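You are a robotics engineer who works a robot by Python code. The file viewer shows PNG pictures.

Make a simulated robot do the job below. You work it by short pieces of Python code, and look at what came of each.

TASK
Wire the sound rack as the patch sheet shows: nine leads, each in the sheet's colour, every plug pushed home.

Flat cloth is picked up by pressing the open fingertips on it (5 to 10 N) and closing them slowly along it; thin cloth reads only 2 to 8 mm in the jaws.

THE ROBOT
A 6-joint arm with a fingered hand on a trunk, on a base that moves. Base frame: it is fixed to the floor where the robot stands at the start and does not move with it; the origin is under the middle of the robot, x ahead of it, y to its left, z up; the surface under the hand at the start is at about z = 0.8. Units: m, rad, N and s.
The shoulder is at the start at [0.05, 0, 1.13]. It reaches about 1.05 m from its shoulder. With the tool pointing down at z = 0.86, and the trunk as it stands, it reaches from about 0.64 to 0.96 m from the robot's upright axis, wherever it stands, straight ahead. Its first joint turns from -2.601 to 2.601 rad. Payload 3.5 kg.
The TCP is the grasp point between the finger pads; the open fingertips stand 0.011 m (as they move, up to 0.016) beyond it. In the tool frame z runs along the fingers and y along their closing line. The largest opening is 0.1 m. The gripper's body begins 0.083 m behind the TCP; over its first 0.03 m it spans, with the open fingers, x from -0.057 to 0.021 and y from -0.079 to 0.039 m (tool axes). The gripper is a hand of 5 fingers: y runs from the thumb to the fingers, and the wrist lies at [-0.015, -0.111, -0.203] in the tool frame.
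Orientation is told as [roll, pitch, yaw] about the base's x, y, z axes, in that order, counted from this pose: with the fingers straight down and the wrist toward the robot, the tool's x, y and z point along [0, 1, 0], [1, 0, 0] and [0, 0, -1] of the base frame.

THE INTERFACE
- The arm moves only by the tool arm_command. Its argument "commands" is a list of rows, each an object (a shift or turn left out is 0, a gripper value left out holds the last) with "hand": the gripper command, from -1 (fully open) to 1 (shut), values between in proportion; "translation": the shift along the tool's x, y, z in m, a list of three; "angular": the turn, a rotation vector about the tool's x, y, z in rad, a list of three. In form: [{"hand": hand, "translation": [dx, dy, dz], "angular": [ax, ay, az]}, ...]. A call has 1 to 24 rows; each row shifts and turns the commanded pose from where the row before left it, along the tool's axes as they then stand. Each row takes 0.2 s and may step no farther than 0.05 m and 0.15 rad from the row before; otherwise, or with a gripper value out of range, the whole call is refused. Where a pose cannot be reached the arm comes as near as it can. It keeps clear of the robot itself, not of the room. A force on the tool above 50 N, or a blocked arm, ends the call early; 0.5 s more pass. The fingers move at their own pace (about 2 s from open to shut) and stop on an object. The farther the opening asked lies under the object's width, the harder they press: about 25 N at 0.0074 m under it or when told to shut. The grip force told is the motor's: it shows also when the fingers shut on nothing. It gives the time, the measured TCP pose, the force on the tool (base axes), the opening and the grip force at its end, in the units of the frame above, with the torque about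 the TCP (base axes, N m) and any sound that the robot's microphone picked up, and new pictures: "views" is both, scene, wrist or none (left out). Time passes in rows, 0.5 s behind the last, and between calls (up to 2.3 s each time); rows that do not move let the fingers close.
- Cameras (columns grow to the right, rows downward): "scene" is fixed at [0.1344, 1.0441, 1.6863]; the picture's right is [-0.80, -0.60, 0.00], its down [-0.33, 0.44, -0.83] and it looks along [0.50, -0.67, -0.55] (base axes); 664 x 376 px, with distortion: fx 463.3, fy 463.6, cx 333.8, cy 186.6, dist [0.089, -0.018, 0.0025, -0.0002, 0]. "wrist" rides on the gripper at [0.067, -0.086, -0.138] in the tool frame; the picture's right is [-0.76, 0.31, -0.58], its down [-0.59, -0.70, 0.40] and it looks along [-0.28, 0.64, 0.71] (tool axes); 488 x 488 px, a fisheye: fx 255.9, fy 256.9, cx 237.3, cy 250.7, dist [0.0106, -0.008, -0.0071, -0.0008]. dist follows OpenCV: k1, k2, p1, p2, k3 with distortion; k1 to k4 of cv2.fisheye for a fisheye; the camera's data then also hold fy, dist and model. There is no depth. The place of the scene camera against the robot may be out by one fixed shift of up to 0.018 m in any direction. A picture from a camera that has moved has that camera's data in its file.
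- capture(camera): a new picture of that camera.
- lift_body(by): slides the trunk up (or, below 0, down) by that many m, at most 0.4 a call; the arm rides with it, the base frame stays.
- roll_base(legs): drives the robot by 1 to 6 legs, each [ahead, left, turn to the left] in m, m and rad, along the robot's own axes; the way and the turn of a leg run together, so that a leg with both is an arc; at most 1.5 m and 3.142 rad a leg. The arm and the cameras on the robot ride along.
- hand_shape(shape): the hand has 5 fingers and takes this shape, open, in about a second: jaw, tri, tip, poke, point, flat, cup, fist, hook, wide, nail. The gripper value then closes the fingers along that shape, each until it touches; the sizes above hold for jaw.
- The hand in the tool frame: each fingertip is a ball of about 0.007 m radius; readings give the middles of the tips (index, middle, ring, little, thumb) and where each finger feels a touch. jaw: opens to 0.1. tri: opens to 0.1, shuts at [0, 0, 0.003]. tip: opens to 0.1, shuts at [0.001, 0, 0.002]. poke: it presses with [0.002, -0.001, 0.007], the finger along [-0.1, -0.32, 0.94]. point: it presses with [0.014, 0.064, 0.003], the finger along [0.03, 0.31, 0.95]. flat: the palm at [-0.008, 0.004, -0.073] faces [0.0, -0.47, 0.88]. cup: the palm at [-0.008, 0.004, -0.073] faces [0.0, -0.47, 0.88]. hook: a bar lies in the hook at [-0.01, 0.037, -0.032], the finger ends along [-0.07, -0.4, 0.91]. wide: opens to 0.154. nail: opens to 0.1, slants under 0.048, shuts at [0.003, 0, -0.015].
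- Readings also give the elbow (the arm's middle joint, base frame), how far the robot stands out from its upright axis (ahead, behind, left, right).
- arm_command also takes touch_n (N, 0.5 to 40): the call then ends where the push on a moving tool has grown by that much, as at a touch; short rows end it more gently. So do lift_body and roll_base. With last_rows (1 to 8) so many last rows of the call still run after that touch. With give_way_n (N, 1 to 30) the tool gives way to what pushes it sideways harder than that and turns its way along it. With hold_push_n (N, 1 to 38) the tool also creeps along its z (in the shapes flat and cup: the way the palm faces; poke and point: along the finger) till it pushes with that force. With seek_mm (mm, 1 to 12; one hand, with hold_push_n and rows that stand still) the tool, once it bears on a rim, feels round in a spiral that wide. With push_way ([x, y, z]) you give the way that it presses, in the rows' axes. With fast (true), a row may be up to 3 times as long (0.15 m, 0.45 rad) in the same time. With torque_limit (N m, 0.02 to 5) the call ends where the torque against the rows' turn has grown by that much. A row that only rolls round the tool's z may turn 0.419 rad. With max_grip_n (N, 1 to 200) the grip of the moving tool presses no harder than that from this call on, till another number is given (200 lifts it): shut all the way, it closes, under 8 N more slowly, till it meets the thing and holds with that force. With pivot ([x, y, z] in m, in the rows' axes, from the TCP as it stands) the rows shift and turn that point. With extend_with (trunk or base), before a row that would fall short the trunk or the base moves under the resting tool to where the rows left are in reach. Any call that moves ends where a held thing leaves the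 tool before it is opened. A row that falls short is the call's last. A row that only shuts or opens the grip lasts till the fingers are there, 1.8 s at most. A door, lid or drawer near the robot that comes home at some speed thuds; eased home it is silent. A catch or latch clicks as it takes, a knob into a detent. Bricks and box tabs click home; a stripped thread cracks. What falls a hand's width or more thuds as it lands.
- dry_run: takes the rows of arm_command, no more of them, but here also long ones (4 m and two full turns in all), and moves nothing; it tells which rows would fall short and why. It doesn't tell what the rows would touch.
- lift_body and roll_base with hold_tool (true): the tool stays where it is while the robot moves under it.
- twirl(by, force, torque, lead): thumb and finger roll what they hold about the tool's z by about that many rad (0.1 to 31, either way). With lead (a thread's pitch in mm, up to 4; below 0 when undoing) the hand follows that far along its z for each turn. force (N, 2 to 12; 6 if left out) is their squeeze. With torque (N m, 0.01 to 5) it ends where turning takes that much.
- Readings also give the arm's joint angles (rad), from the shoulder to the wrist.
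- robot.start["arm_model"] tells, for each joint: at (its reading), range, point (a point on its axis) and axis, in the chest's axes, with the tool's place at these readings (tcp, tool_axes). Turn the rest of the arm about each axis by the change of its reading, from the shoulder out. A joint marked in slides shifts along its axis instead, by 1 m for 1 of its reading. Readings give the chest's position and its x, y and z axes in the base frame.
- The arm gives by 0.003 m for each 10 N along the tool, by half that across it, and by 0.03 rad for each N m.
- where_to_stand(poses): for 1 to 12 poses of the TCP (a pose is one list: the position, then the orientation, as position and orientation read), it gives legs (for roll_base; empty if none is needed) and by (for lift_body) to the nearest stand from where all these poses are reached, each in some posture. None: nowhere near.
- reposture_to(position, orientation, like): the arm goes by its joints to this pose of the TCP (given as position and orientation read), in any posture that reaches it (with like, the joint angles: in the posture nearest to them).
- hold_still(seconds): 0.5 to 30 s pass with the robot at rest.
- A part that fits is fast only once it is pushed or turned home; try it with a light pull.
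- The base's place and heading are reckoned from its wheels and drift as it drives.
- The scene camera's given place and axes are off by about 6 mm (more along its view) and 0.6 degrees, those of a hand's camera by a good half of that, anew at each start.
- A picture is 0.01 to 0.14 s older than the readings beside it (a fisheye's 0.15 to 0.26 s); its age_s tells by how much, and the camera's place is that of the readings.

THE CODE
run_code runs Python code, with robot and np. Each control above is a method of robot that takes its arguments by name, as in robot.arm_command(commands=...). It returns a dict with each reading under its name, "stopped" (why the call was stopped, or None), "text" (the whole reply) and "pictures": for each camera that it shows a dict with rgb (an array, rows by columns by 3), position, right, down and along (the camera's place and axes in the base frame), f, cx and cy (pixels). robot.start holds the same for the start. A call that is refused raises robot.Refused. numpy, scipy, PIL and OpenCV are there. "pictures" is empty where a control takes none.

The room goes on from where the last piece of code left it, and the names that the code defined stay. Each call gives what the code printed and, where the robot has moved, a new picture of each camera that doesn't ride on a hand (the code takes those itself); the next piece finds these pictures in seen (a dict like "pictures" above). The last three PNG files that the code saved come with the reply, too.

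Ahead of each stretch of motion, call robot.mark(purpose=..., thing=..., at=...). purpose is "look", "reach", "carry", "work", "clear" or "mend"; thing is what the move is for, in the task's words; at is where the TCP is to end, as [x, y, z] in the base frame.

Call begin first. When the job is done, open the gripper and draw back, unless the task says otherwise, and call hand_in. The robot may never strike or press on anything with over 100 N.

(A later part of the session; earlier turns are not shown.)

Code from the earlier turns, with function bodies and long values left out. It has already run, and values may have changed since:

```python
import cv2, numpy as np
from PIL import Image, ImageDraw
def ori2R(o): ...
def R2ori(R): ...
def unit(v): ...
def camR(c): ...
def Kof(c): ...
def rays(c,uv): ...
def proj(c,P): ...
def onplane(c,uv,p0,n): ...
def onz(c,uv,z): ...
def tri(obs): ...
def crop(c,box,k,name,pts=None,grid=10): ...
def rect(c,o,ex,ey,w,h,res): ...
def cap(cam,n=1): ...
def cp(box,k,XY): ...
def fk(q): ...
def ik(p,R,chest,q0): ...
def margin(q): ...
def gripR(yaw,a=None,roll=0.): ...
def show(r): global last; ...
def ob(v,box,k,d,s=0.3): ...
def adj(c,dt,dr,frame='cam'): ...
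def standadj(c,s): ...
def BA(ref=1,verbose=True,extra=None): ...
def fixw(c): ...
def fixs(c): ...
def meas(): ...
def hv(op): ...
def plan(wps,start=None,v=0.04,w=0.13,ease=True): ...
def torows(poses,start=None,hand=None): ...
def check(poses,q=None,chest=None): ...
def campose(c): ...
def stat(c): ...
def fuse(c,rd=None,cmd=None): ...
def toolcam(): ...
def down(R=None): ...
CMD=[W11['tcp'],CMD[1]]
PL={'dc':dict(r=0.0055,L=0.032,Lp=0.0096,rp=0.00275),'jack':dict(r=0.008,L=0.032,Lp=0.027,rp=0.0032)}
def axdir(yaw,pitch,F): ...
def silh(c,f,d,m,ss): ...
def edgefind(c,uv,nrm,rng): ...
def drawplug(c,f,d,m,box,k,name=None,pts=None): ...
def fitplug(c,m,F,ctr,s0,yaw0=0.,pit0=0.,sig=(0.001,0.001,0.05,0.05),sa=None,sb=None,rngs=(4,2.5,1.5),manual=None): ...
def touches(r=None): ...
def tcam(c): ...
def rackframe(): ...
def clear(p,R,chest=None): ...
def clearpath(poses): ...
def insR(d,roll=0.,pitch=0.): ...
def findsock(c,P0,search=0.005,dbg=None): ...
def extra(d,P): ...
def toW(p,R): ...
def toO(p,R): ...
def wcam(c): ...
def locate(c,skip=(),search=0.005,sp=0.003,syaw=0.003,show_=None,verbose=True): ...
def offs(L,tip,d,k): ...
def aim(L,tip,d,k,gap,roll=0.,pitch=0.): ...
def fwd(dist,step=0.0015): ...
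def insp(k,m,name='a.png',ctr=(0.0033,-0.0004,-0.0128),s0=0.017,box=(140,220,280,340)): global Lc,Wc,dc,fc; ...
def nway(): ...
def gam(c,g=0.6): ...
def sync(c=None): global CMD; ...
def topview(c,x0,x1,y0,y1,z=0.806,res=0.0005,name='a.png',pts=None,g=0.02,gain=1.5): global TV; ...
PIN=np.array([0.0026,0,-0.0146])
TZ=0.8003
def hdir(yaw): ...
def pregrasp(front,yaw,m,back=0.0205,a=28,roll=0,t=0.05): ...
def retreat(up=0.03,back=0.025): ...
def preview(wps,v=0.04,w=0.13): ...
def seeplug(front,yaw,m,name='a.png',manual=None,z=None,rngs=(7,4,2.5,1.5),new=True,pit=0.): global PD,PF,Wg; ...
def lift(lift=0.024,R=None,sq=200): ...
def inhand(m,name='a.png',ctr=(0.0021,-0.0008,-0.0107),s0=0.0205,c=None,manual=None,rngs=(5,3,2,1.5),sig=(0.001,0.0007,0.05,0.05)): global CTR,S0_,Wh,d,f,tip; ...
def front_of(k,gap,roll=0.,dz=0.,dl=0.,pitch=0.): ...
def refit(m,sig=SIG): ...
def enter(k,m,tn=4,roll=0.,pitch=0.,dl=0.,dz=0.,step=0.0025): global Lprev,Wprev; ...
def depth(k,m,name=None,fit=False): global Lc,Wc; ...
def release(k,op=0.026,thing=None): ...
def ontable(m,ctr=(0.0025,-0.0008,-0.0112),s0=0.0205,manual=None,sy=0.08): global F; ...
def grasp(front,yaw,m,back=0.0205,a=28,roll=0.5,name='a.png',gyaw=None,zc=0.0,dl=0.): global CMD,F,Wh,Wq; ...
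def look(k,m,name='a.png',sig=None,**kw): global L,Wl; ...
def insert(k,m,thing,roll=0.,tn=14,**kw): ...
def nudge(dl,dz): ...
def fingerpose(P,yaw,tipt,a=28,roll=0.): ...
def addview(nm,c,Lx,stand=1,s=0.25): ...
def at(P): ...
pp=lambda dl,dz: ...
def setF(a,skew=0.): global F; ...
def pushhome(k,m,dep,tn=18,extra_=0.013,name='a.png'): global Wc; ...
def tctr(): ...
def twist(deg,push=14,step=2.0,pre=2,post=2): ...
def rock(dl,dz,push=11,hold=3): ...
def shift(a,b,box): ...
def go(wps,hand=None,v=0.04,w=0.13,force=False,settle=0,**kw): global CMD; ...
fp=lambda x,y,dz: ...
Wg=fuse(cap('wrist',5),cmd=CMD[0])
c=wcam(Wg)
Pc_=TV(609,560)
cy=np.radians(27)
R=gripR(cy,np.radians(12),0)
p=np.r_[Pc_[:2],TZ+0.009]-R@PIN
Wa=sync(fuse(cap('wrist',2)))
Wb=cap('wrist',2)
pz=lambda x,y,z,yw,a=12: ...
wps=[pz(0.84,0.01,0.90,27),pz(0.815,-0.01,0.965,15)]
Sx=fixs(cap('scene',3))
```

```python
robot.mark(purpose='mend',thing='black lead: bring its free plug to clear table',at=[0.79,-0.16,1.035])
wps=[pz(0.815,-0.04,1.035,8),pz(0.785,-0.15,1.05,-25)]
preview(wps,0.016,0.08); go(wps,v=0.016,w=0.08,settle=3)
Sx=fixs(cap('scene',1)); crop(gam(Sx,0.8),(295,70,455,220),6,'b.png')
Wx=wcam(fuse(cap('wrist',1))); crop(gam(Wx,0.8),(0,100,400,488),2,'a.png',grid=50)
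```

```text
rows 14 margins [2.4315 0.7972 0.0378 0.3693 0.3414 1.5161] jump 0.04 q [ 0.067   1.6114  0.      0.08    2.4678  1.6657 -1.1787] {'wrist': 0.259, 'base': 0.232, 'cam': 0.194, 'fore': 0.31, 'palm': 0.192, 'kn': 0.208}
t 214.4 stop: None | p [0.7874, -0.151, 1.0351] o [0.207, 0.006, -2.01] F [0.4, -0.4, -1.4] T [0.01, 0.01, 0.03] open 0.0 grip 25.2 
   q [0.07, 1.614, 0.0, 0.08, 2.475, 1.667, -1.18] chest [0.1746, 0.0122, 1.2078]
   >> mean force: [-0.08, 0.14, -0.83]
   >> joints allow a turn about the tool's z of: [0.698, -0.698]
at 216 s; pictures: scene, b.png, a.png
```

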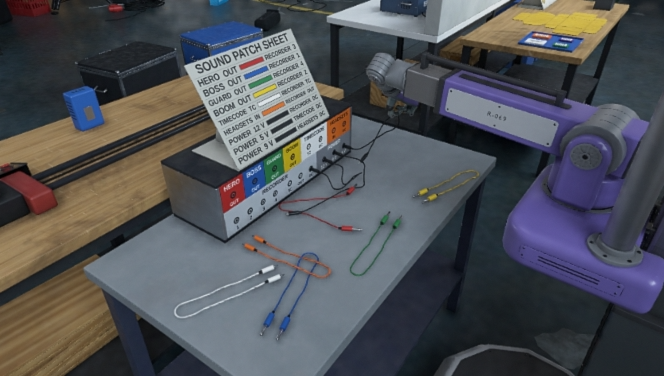

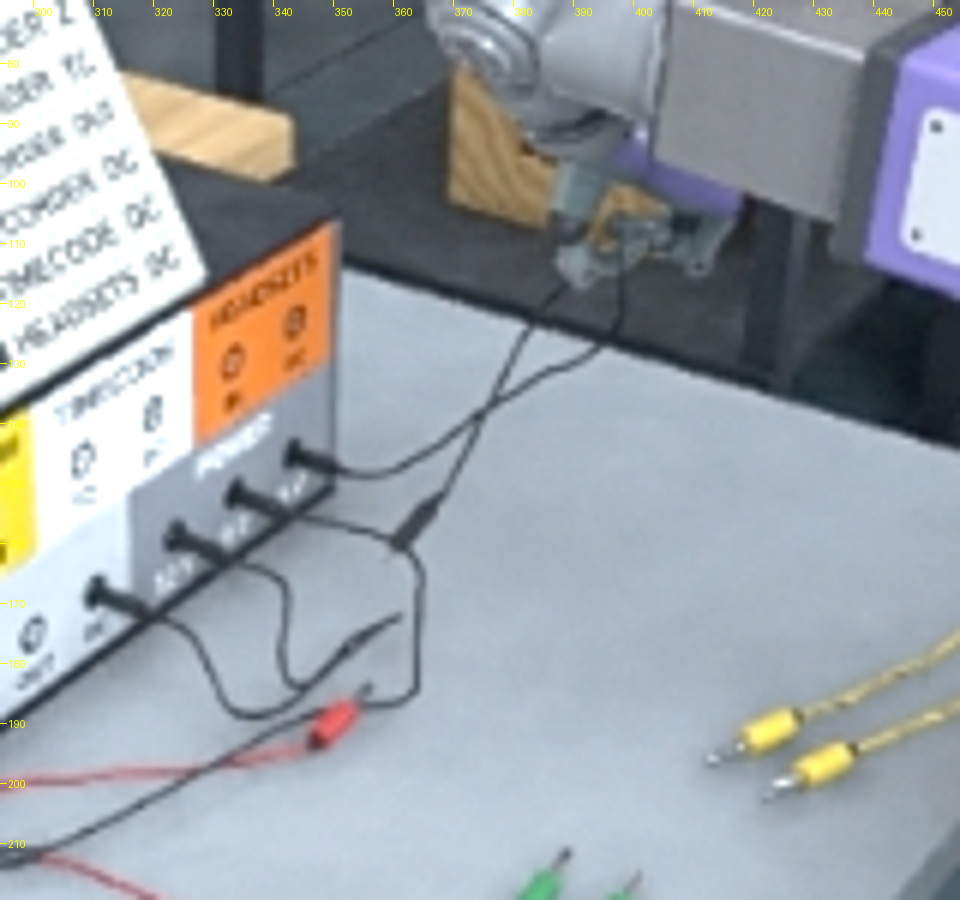

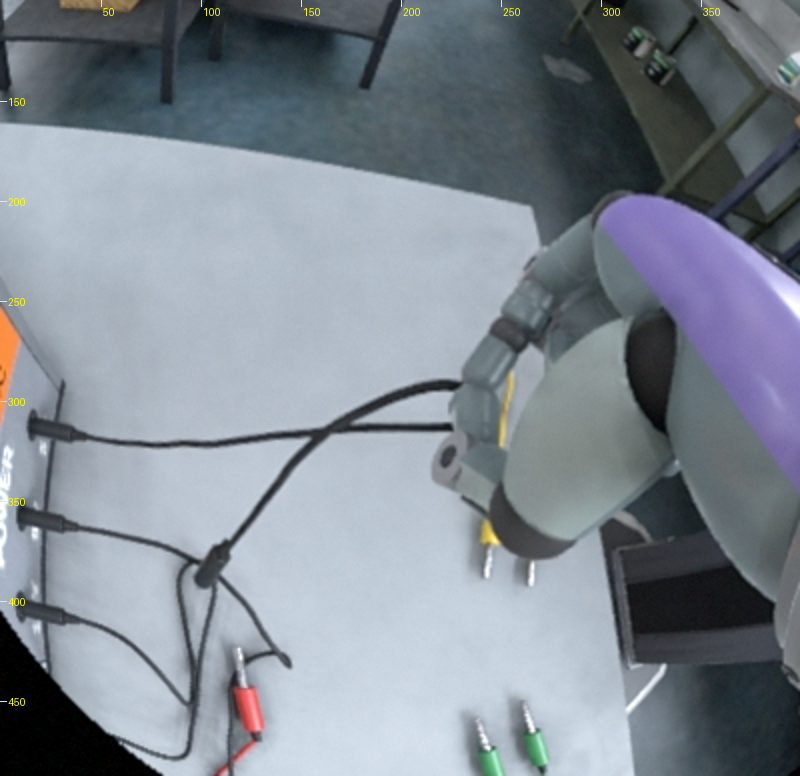

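```python
print(tri([(Sx,cp((295,70),6,(415,525))),(Wx,(106,381.5))]))
show(robot.hold_still(seconds=1.0))
Sx=fixs(cap('scene',1)); crop(gam(Sx,0.8),(325,100,425,200),7,'b.png')
Wx=wcam(fuse(cap('wrist',1))); crop(gam(Wx,0.8),(0,260,260,488),3,'a.png',grid=20)
```

```text
(array([ 0.8748, -0.1006,  0.882 ]), [array([-0.1, -0. ]), array([ 0.4, -0. ])])
t 216.6 stop: None | p [0.7875, -0.1509, 1.0351] o [0.207, 0.006, -2.01] F [0.3, -0.4, -0.6] T [0.02, 0.0, 0.0] open 0.0 grip 25.1 
   q [0.07, 1.614, 0.0, 0.08, 2.475, 1.667, -1.182] chest [0.1746, 0.0122, 1.2078]
   >> mean force: [0.18, 0.0, -0.21]
at 217 s; pictures: scene, b.png, a.png
```

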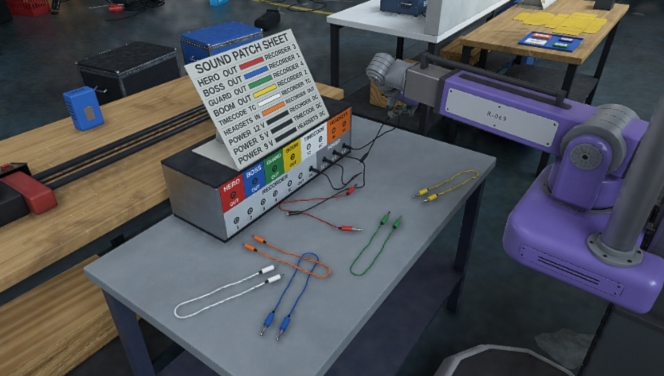

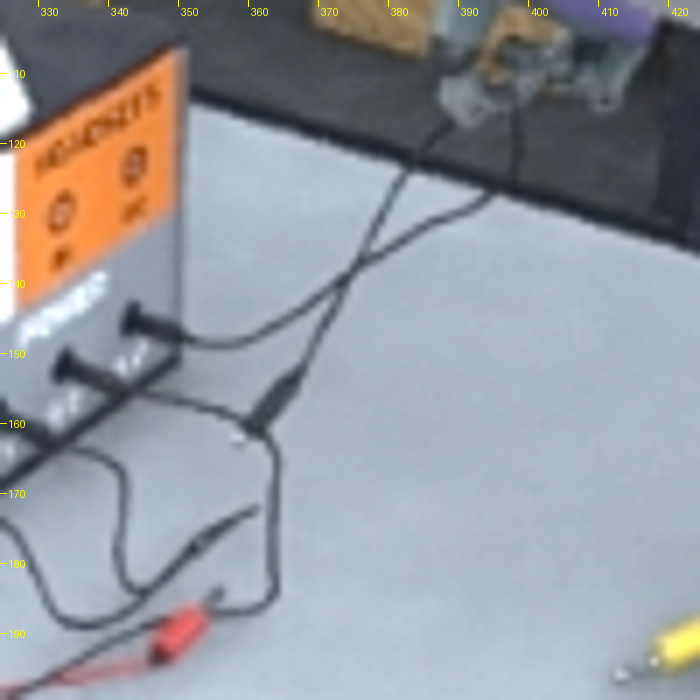

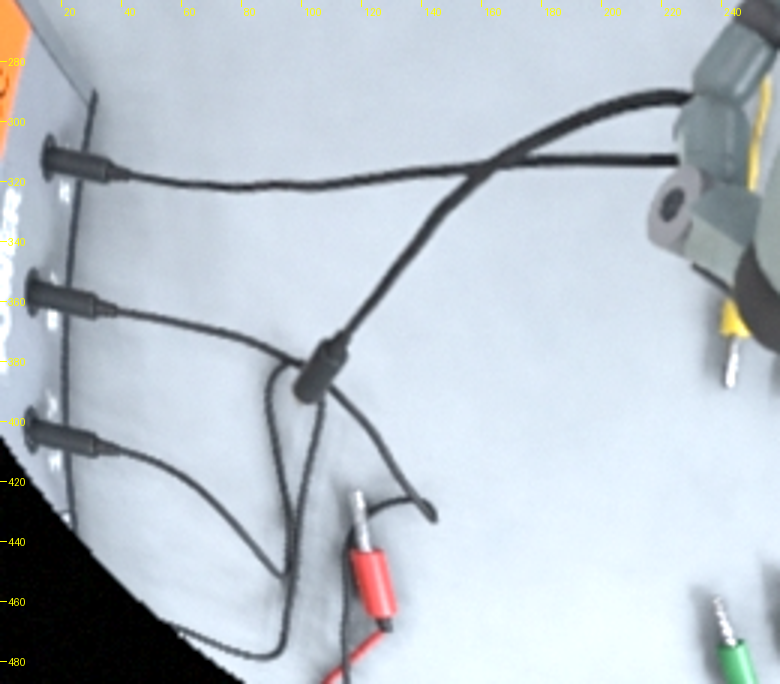

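```python
c=fixs(cap('scene',5))
topview(c,0.55,1.05,-0.45,0.30,TZ+0.006,0.0007,'top.png')
crop(c,(280,120,664,376),3,'sc.png')
w=cap('wrist',3)
from PIL import Image
Image.fromarray(np.clip(w['rgb'],0,255).astype(np.uint8)).resize((976,976)).save('w.png')
import inspect
```

```text
at 217 s; pictures: top.png, sc.png, w.png
```

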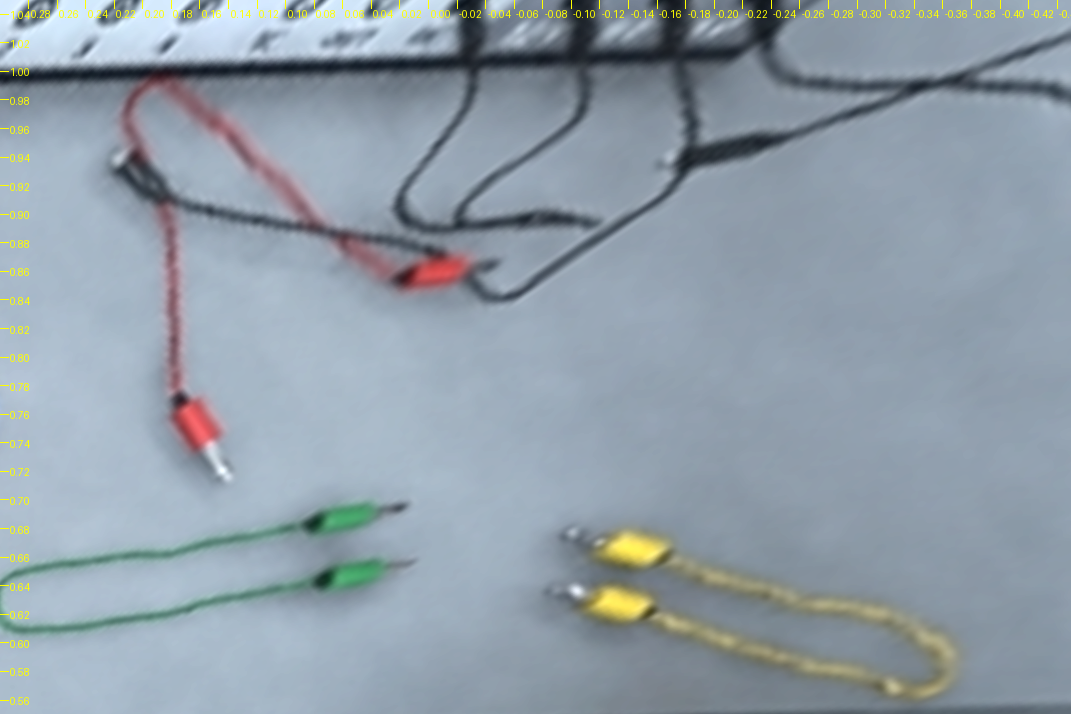

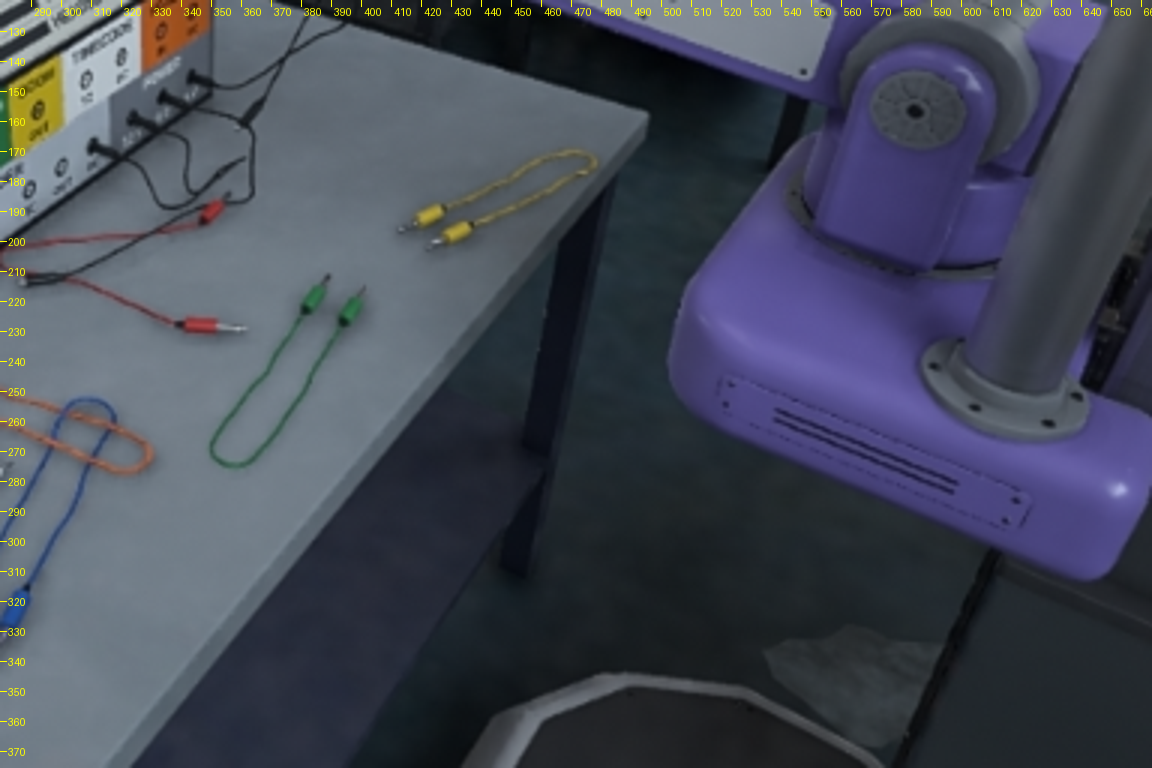

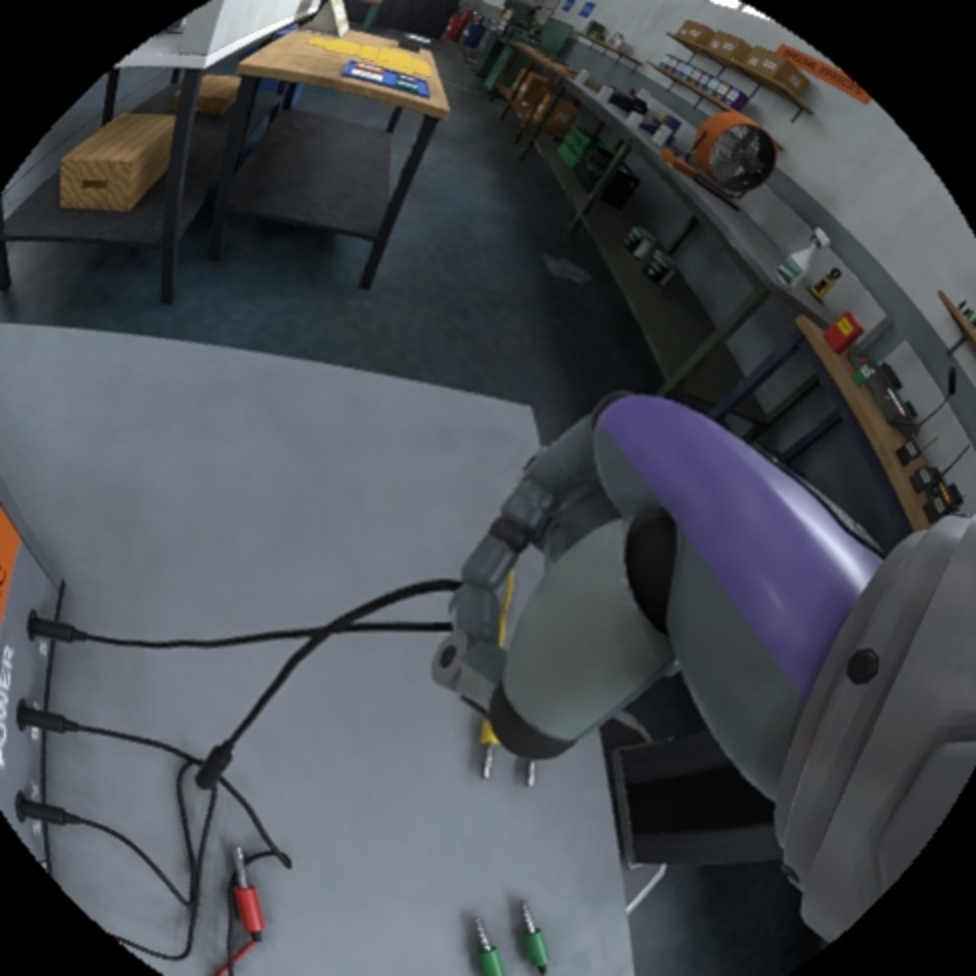

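```python
tgt=pz(0.83,-0.28,1.04,-50)
print(preview([tgt],0.016,0.13))
robot.mark(purpose='mend',thing='black 5 V lead: bring its free plug to the clear part of the table',at=[float(x) for x in tgt[0]])
go([tgt],v=0.016,settle=4)
c=fixs(cap('scene',5))
crop(c,(280,40,520,220),4,'sc.png')
w=fuse(cap('wrist',3),cmd=CMD[0])
Image.fromarray(np.clip(w['rgb'],0,255).astype(np.uint8)).resize((976,976)).save('w.png')
```

```text
rows 10 margins [2.3011 0.7992 0.0849 0.3693 0.2121 1.8339] jump 0.02 q [ 0.2646  1.5889  0.      0.1989  2.493   1.795  -0.9742] {'wrist': 0.185, 'base': 0.195, 'cam': 0.189, 'fore': 0.226, 'palm': 0.183, 'kn': 0.225}
None
t 219.4 stop: None | p [0.8326, -0.2793, 1.0251] o [0.206, 0.002, -2.443] F [-0.9, -0.3, -0.2] T [0.02, -0.01, -0.02] open 0.0 grip 11.1 
   q [0.262, 1.59, 0.0, 0.199, 2.498, 1.796, -0.974] chest [0.1747, 0.0119, 1.2078]
   >> mean force: [0.06, -0.08, -0.33]
   >> joints allow a turn about the tool's z of: [0.524, -1.745]
at 223 s; pictures: scene, sc.png, w.png
```

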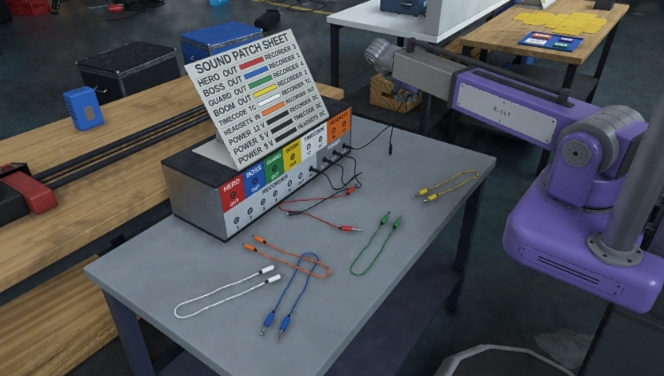

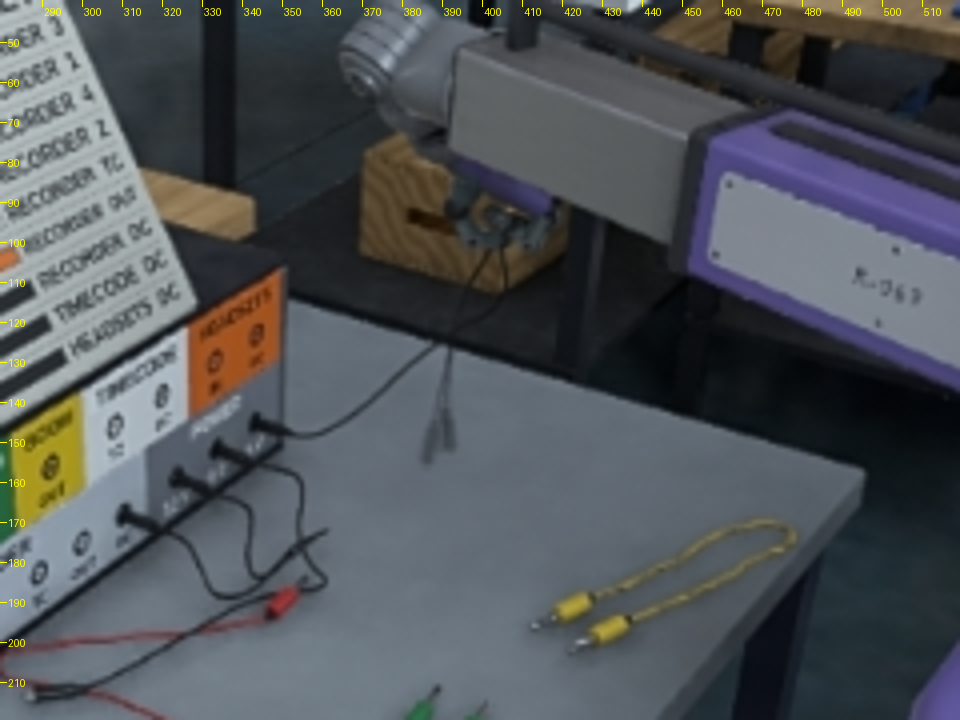

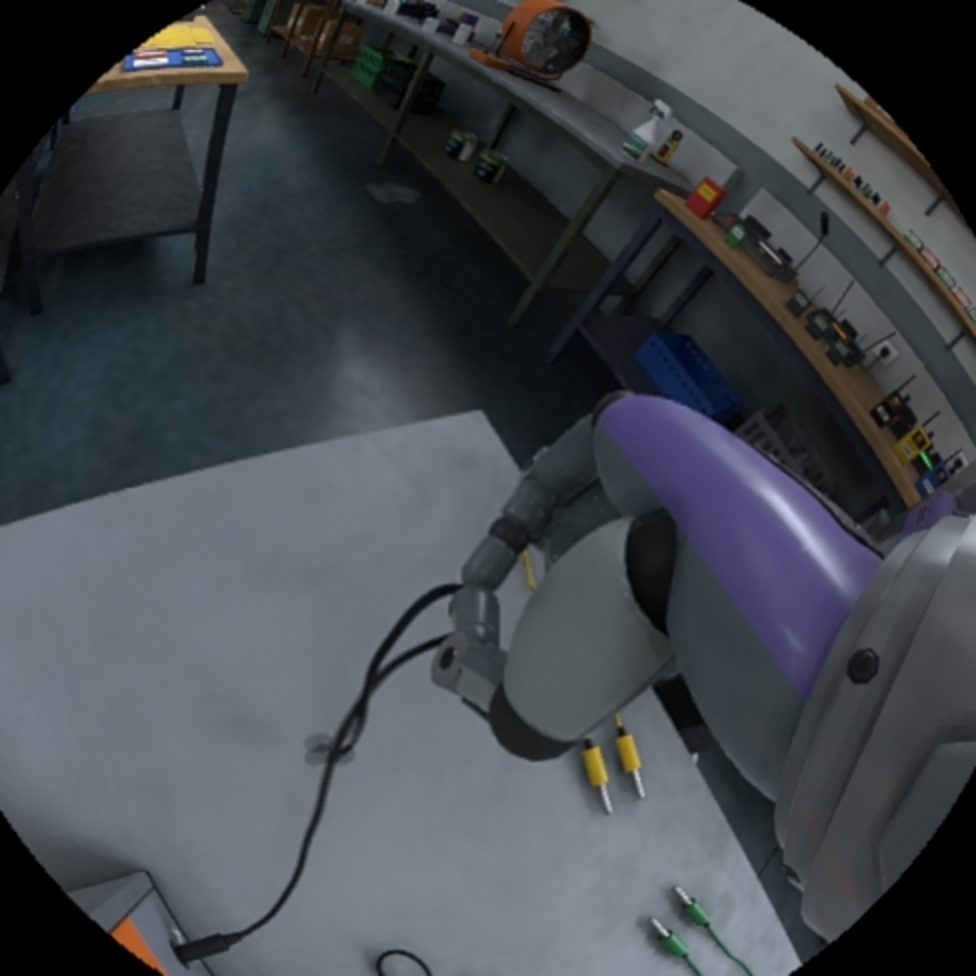

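```python
c=fixs(cap('scene',1))
w=wcam(fuse(cap('wrist',1),cmd=CMD[0]))
crop(c,(330,70,440,180),8,'sc.png')
crop(gam(w),(120,270,260,420),6,'w.png')
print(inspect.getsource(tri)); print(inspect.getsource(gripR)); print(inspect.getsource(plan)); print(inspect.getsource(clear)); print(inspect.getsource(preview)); print(PIN)
```

```text
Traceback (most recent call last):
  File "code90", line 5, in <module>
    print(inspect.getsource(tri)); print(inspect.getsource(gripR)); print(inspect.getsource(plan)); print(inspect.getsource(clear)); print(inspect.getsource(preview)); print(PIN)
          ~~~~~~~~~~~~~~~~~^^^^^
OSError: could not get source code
at 226 s; pictures: sc.png, w.png
```

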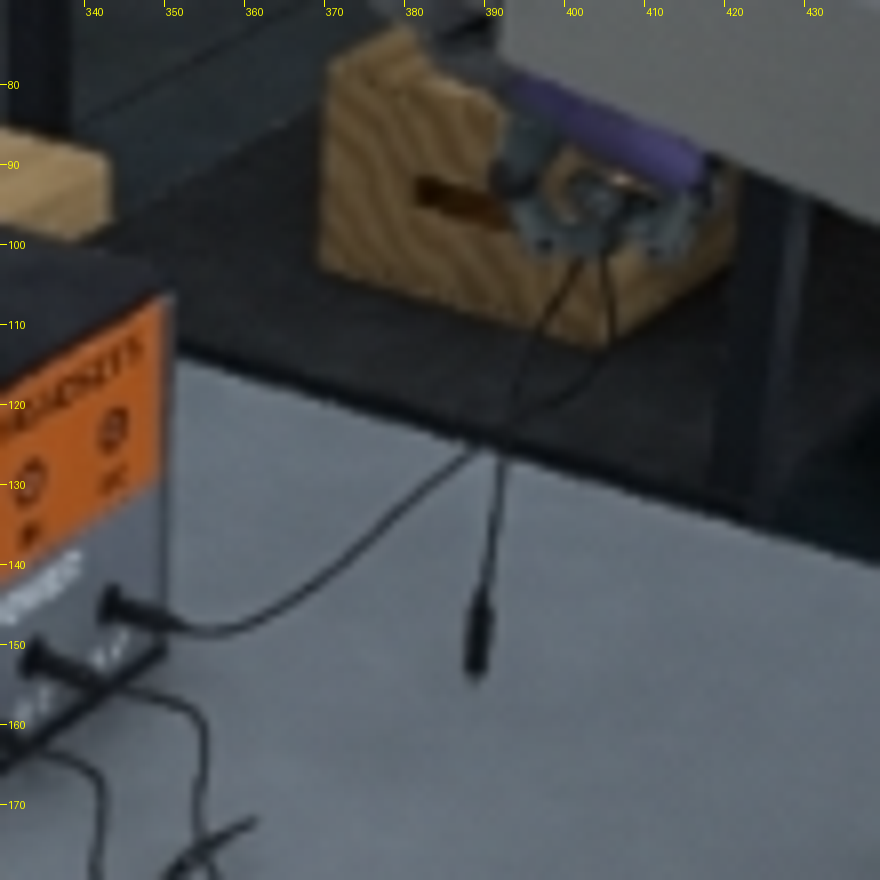

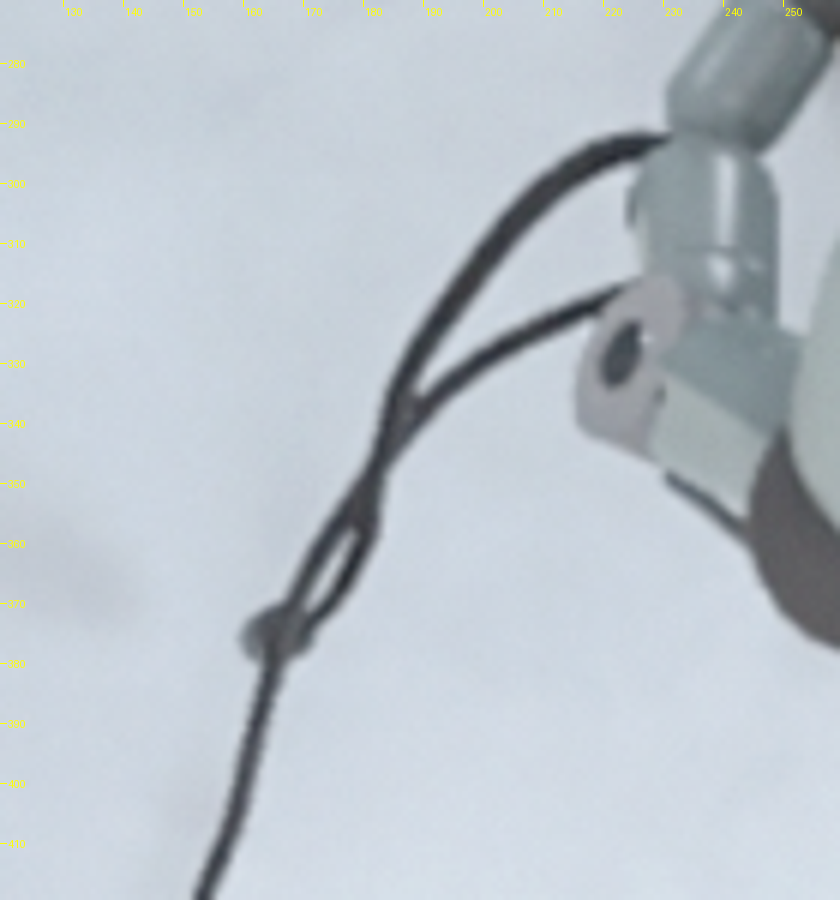

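```python
try:
    P=tri([c,w],[(388.7,154.5),(165,376)]); print(P)
except Exception as e:
    print('err',e)
    try: print(tri([(c,(388.7,154.5)),(w,(165,376))]))
    except Exception as e: print('err',e)
print(w['position'], CMD)
```

```text
(obs)
err tri() takes 1 positional argument but 2 were given
(array([ 0.8611, -0.2506,  0.8275]), [array([ 0.8, -0.1]), array([-1. ,  1.9])])
[ 0.9203 -0.2515  1.1755] [array([ 0.8303, -0.2804,  1.0252]), array([[ 0.6287, -0.766 ,  0.1336],
       [-0.7493, -0.6428, -0.1593],
       [ 0.2079,  0.    , -0.9781]])]
at 226 s; pictures: none, as the robot has not moved
```

```python
T=np.array([0.885,-0.345]); u=np.array([-0.80,0.60]); Rr=0.205
wps=[pz(0.855,-0.37,1.028,-50)]
for ang in (10,30,50,68,82):
    h=Rr*np.sin(np.radians(ang)); z=TZ+0.006+Rr*np.cos(np.radians(ang))
    off=np.array([-0.03,-0.025])*max(0,1-ang/50)
    wps.append(pz(*(T+h*u+off),z,-50+13*ang/82))
preview(wps,0.018,0.13)
robot.mark(purpose='mend',thing='black 5 V lead: lay its free plug down on the clear table',at=[float(x) for x in wps[-1][0]])
go(wps,v=0.018,settle=2)
c=fixs(cap('scene',3))
crop(c,(300,80,500,220),5,'sc.png')
w=fuse(cap('wrist',3),cmd=CMD[0])
Image.fromarray(np.clip(w['rgb'],0,255).astype(np.uint8)).resize((976,976)).save('w.png')
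```

```text
rows 23 margins [2.1969 0.5601 0.0864 0.3708 0.2199 1.9552] jump 0.03 q [ 0.2125  1.2234  0.      0.0865  2.4665  1.4006 -0.8874] {'wrist': 0.188, 'base': 0.176, 'cam': 0.167, 'fore': 0.217, 'palm': 0.178, 'kn': 0.223}
t 229.5 stop: None | p [0.7871, -0.2847, 0.9582] o [0.209, 0.006, -2.351] F [0.4, -0.1, 0.3] T [0.0, 0.02, 0.03] open 0.0 grip 11.2 
   q [0.288, 1.487, 0.0, 0.147, 2.491, 1.639, -1.004] chest [0.1745, 0.0119, 1.2078]
   >> joints allow a turn about the tool's z of: [0.698, -1.571]
t 232.2 stop: None | p [0.7257, -0.2241, 0.8202] o [0.205, 0.001, -2.223] F [0.3, 1.5, 0.4] T [0.01, 0.03, -0.01] open 0.0 grip 11.8 
   q [0.209, 1.227, 0.0, 0.089, 2.471, 1.407, -0.887] chest [0.1743, 0.012, 1.2079]
   >> mean force: [-0.17, 0.25, -0.45]
   >> joints allow a turn about the tool's z of: [0.873, -0.873]
at 233 s; pictures: scene, sc.png, w.png
```

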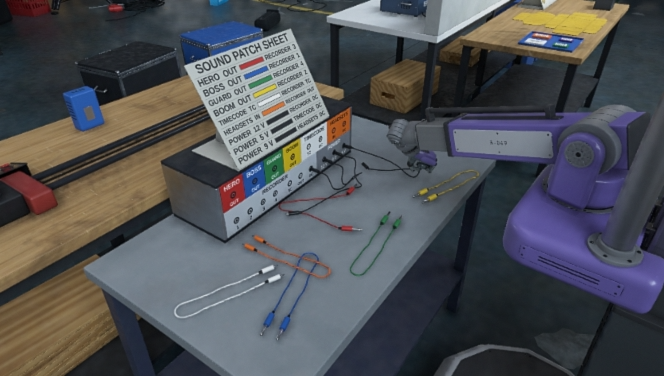

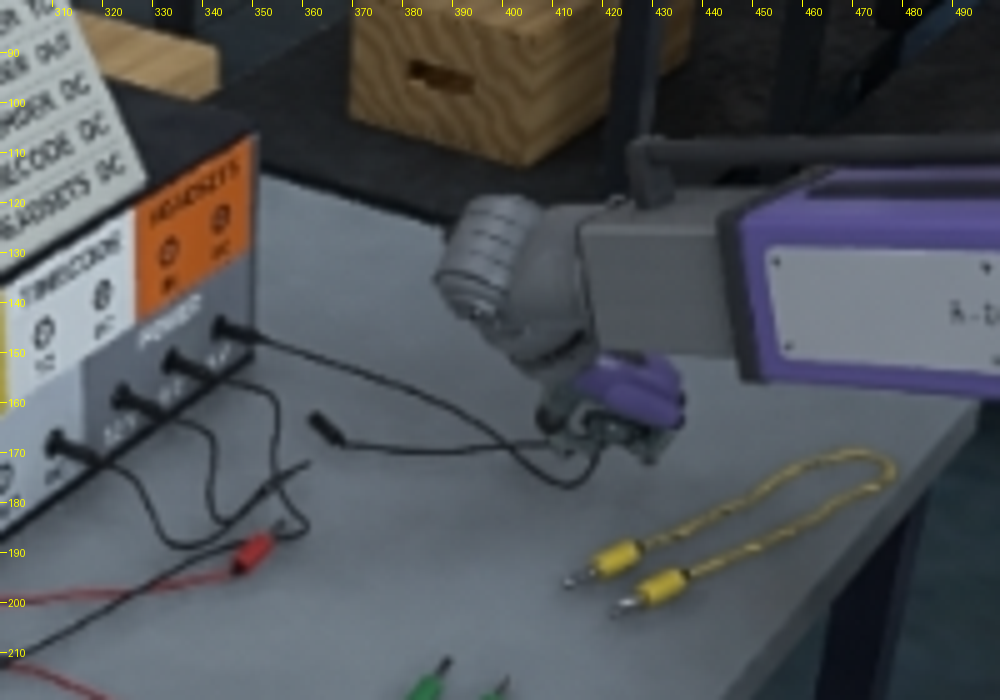

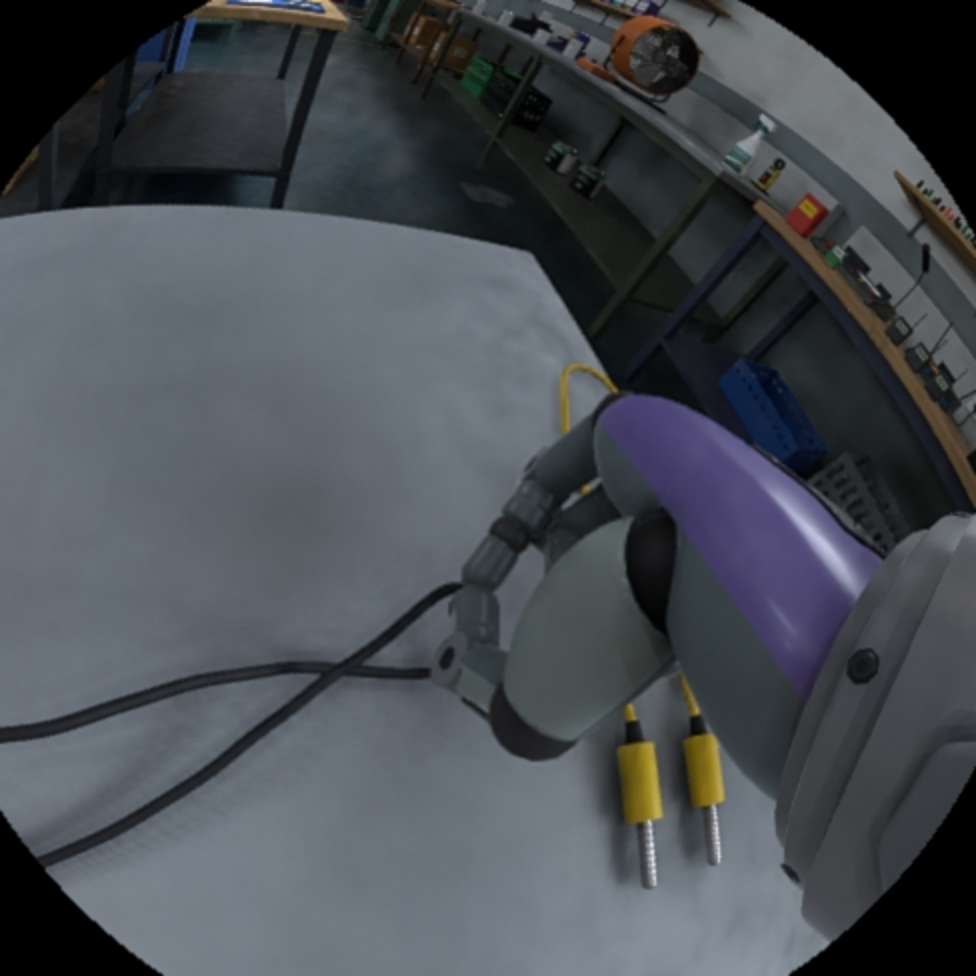

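```python
c=fixs(cap('scene',6))
topview(c,0.66,1.05,-0.35,0.10,TZ+0.006,0.0005,'top.png')
crop(gam(w),(0,300,240,488),4,'w.png')
```

```text
at 233 s; pictures: top.png, w.png
```

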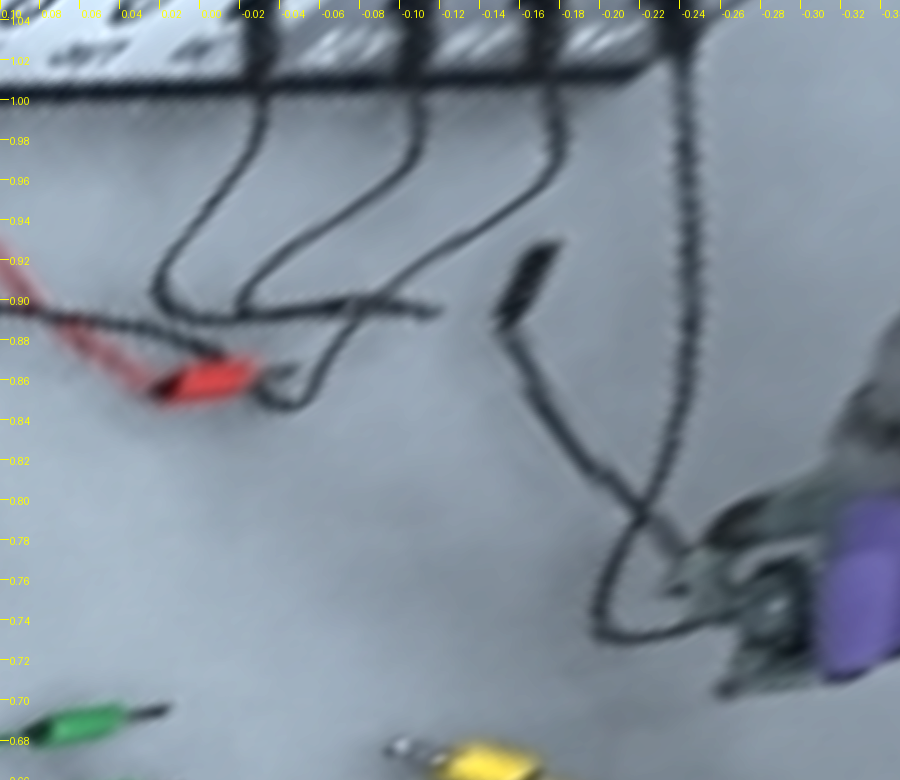

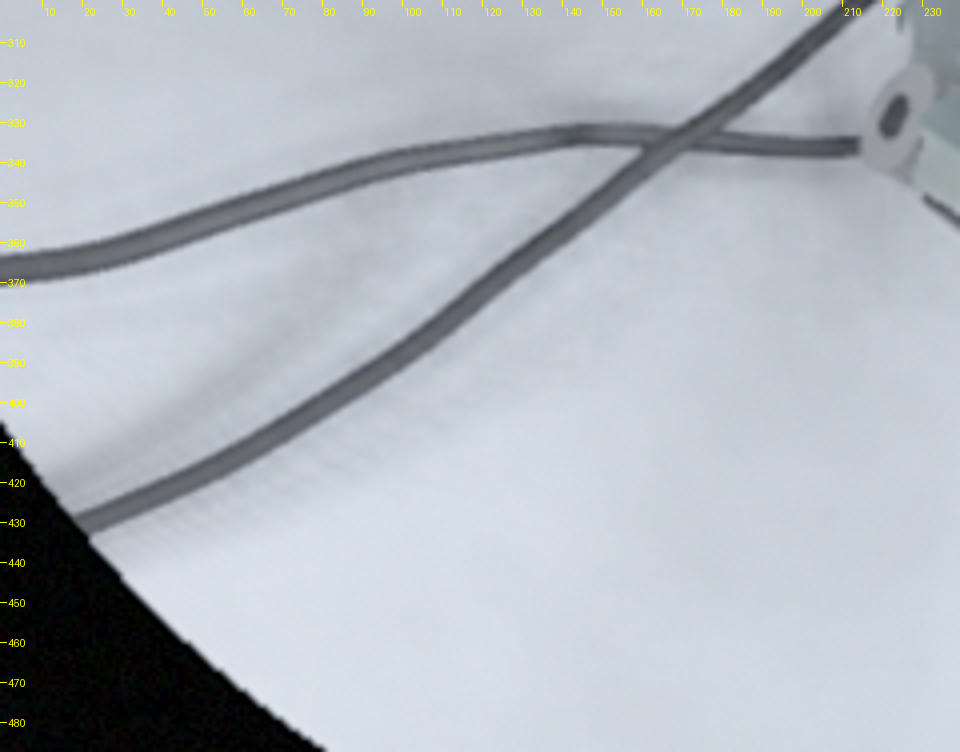

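```python
def ray(c,uv):
    P=onz(c,uv,0.5); P=np.array(P).reshape(-1)[:3]; return unit(P-c['position'])
def curve3(c1,pts1,c2,pts2):
    pts2=np.array(pts2,float); t=np.linspace(0,len(pts2)-1,200); dense=np.stack([np.interp(t,np.arange(len(pts2)),pts2[:,j]) for j in range(2)],1)
    out=[]
    for uv in pts1:
        r=ray(c1,uv); zs=np.linspace(0.798,0.90,200); Ps=np.array([c1['position']+r*(z-c1['position'][2])/r[2] for z in zs])
        pr=proj(c2,Ps); dd=np.linalg.norm(pr[:,None]-dense[None],axis=2).min(1); i=dd.argmin(); out.append(np.r_[Ps[i],dd[i]])
    return np.array(out)
ww=wcam(w)
print(curve3(ww,[(2,367),(50,354),(100,340),(145,333),(210,336)],c,[(350,147),(370,153.5),(390,161),(400,168),(410,176),(414,177),(419,170)]))
print(curve3(ww,[(20,430),(60,411),(100,388),(140,356),(167,333),(205,303)],c,[(368,168.5),(380,170),(390,169.7),(400,168.5),(409,168),(414,166)]))
```

```text
[[ 0.8668 -0.1924  0.8411  0.1978]
 [ 0.8392 -0.1996  0.8359  0.0525]
 [ 0.812  -0.2076  0.8236  0.0707]
 [ 0.7838 -0.2119  0.8103  0.0062]
 [ 0.7386 -0.2046  0.8031  0.0498]]
[[ 0.8784 -0.157   0.8057  0.0648]
 [ 0.8459 -0.1698  0.8072  0.1163]
 [ 0.8173 -0.1817  0.8129  0.055 ]
 [ 0.7905 -0.1967  0.82    0.0827]
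 [ 0.7725 -0.2073  0.8231  0.0646]
 [ 0.7484 -0.2197  0.8334  0.0581]]
at 233 s; pictures: none, as the robot has not moved
```

```python
m=PL['dc']; front=np.array([0.924,-0.173,TZ+0.006]); yaw=np.radians(-28)
pg=pregrasp(front,yaw,m,t=0.075)
robot.mark(purpose='clear',thing='cable of the black 5 V lead',at=[float(x) for x in CMD[0]+[0,0,0.05]])
show(robot.arm_command(commands=[{'hand':hv(0.023)}])); sync()
robot.mark(purpose='reach',thing='free plug of the black 5 V lead',at=[float(x) for x in pg[0]])
wps=[(CMD[0]+[0.005,0,0.06],CMD[1]),(0.5*(CMD[0]+pg[0])+[0,0.01,0.045],gripR(np.radians(-32),np.radians(20))),pg]
preview(wps,0.025); go(wps,v=0.025,settle=2)
front,yaw=seeplug(front,yaw,m,'a.png')
Image.fromarray(np.clip(gam(Wg)['rgb'],0,255).astype(np.uint8)).resize((976,976)).save('w.png')
c=fixs(cap('scene',5)); crop(c,(300,80,500,220),5,'sc.png')
```

```text
t 233.9 stop: None | p [0.7257, -0.2242, 0.8203] o [0.205, 0.001, -2.223] F [0.4, -0.4, 0.2] T [-0.04, 0.0, 0.04] open 0.0237 grip 0.1 
   q [0.211, 1.227, 0.0, 0.089, 2.471, 1.407, -0.888] chest [0.1744, 0.012, 1.2078]
   >> mean force: [-0.07, -0.26, 0.08]
   >> joints allow a turn about the tool's z of: [0.873, -0.873]
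rows 11 margins [2.3526 0.5835 0.0809 0.3833 0.5212 2.0597] jump 0.04 q [ 0.0193  1.2926  0.      0.1562  2.3232  1.3153 -0.7074] {'wrist': 0.123, 'base': 0.124, 'cam': 0.076, 'fore': 0.188, 'palm': 0.128, 'kn': 0.17}
t 236.6 stop: None | p [0.8774, -0.1463, 0.8603] o [0.485, 0.003, -2.055] F [0.2, 0.9, -0.2] T [0.02, 0.02, -0.01] open 0.0237 grip 0.1 
   q [0.014, 1.292, 0.0, 0.154, 2.327, 1.314, -0.71] chest [0.1746, 0.0123, 1.2078]
   >> mean force: [0.53, 0.29, -0.14]
   >> joints allow a turn about the tool's z of: [0.873, -1.745]
fit: front 15.5 mm ahead, off left/up 1.3 0.0 mm, yaw 3.6 pitch -0.0 deg, rms 0.00 px
front [ 0.9255 -0.1712  0.8062] yaw -24.4 box 119 270
at 237 s; pictures: scene, a.png, w.png, sc.png
```

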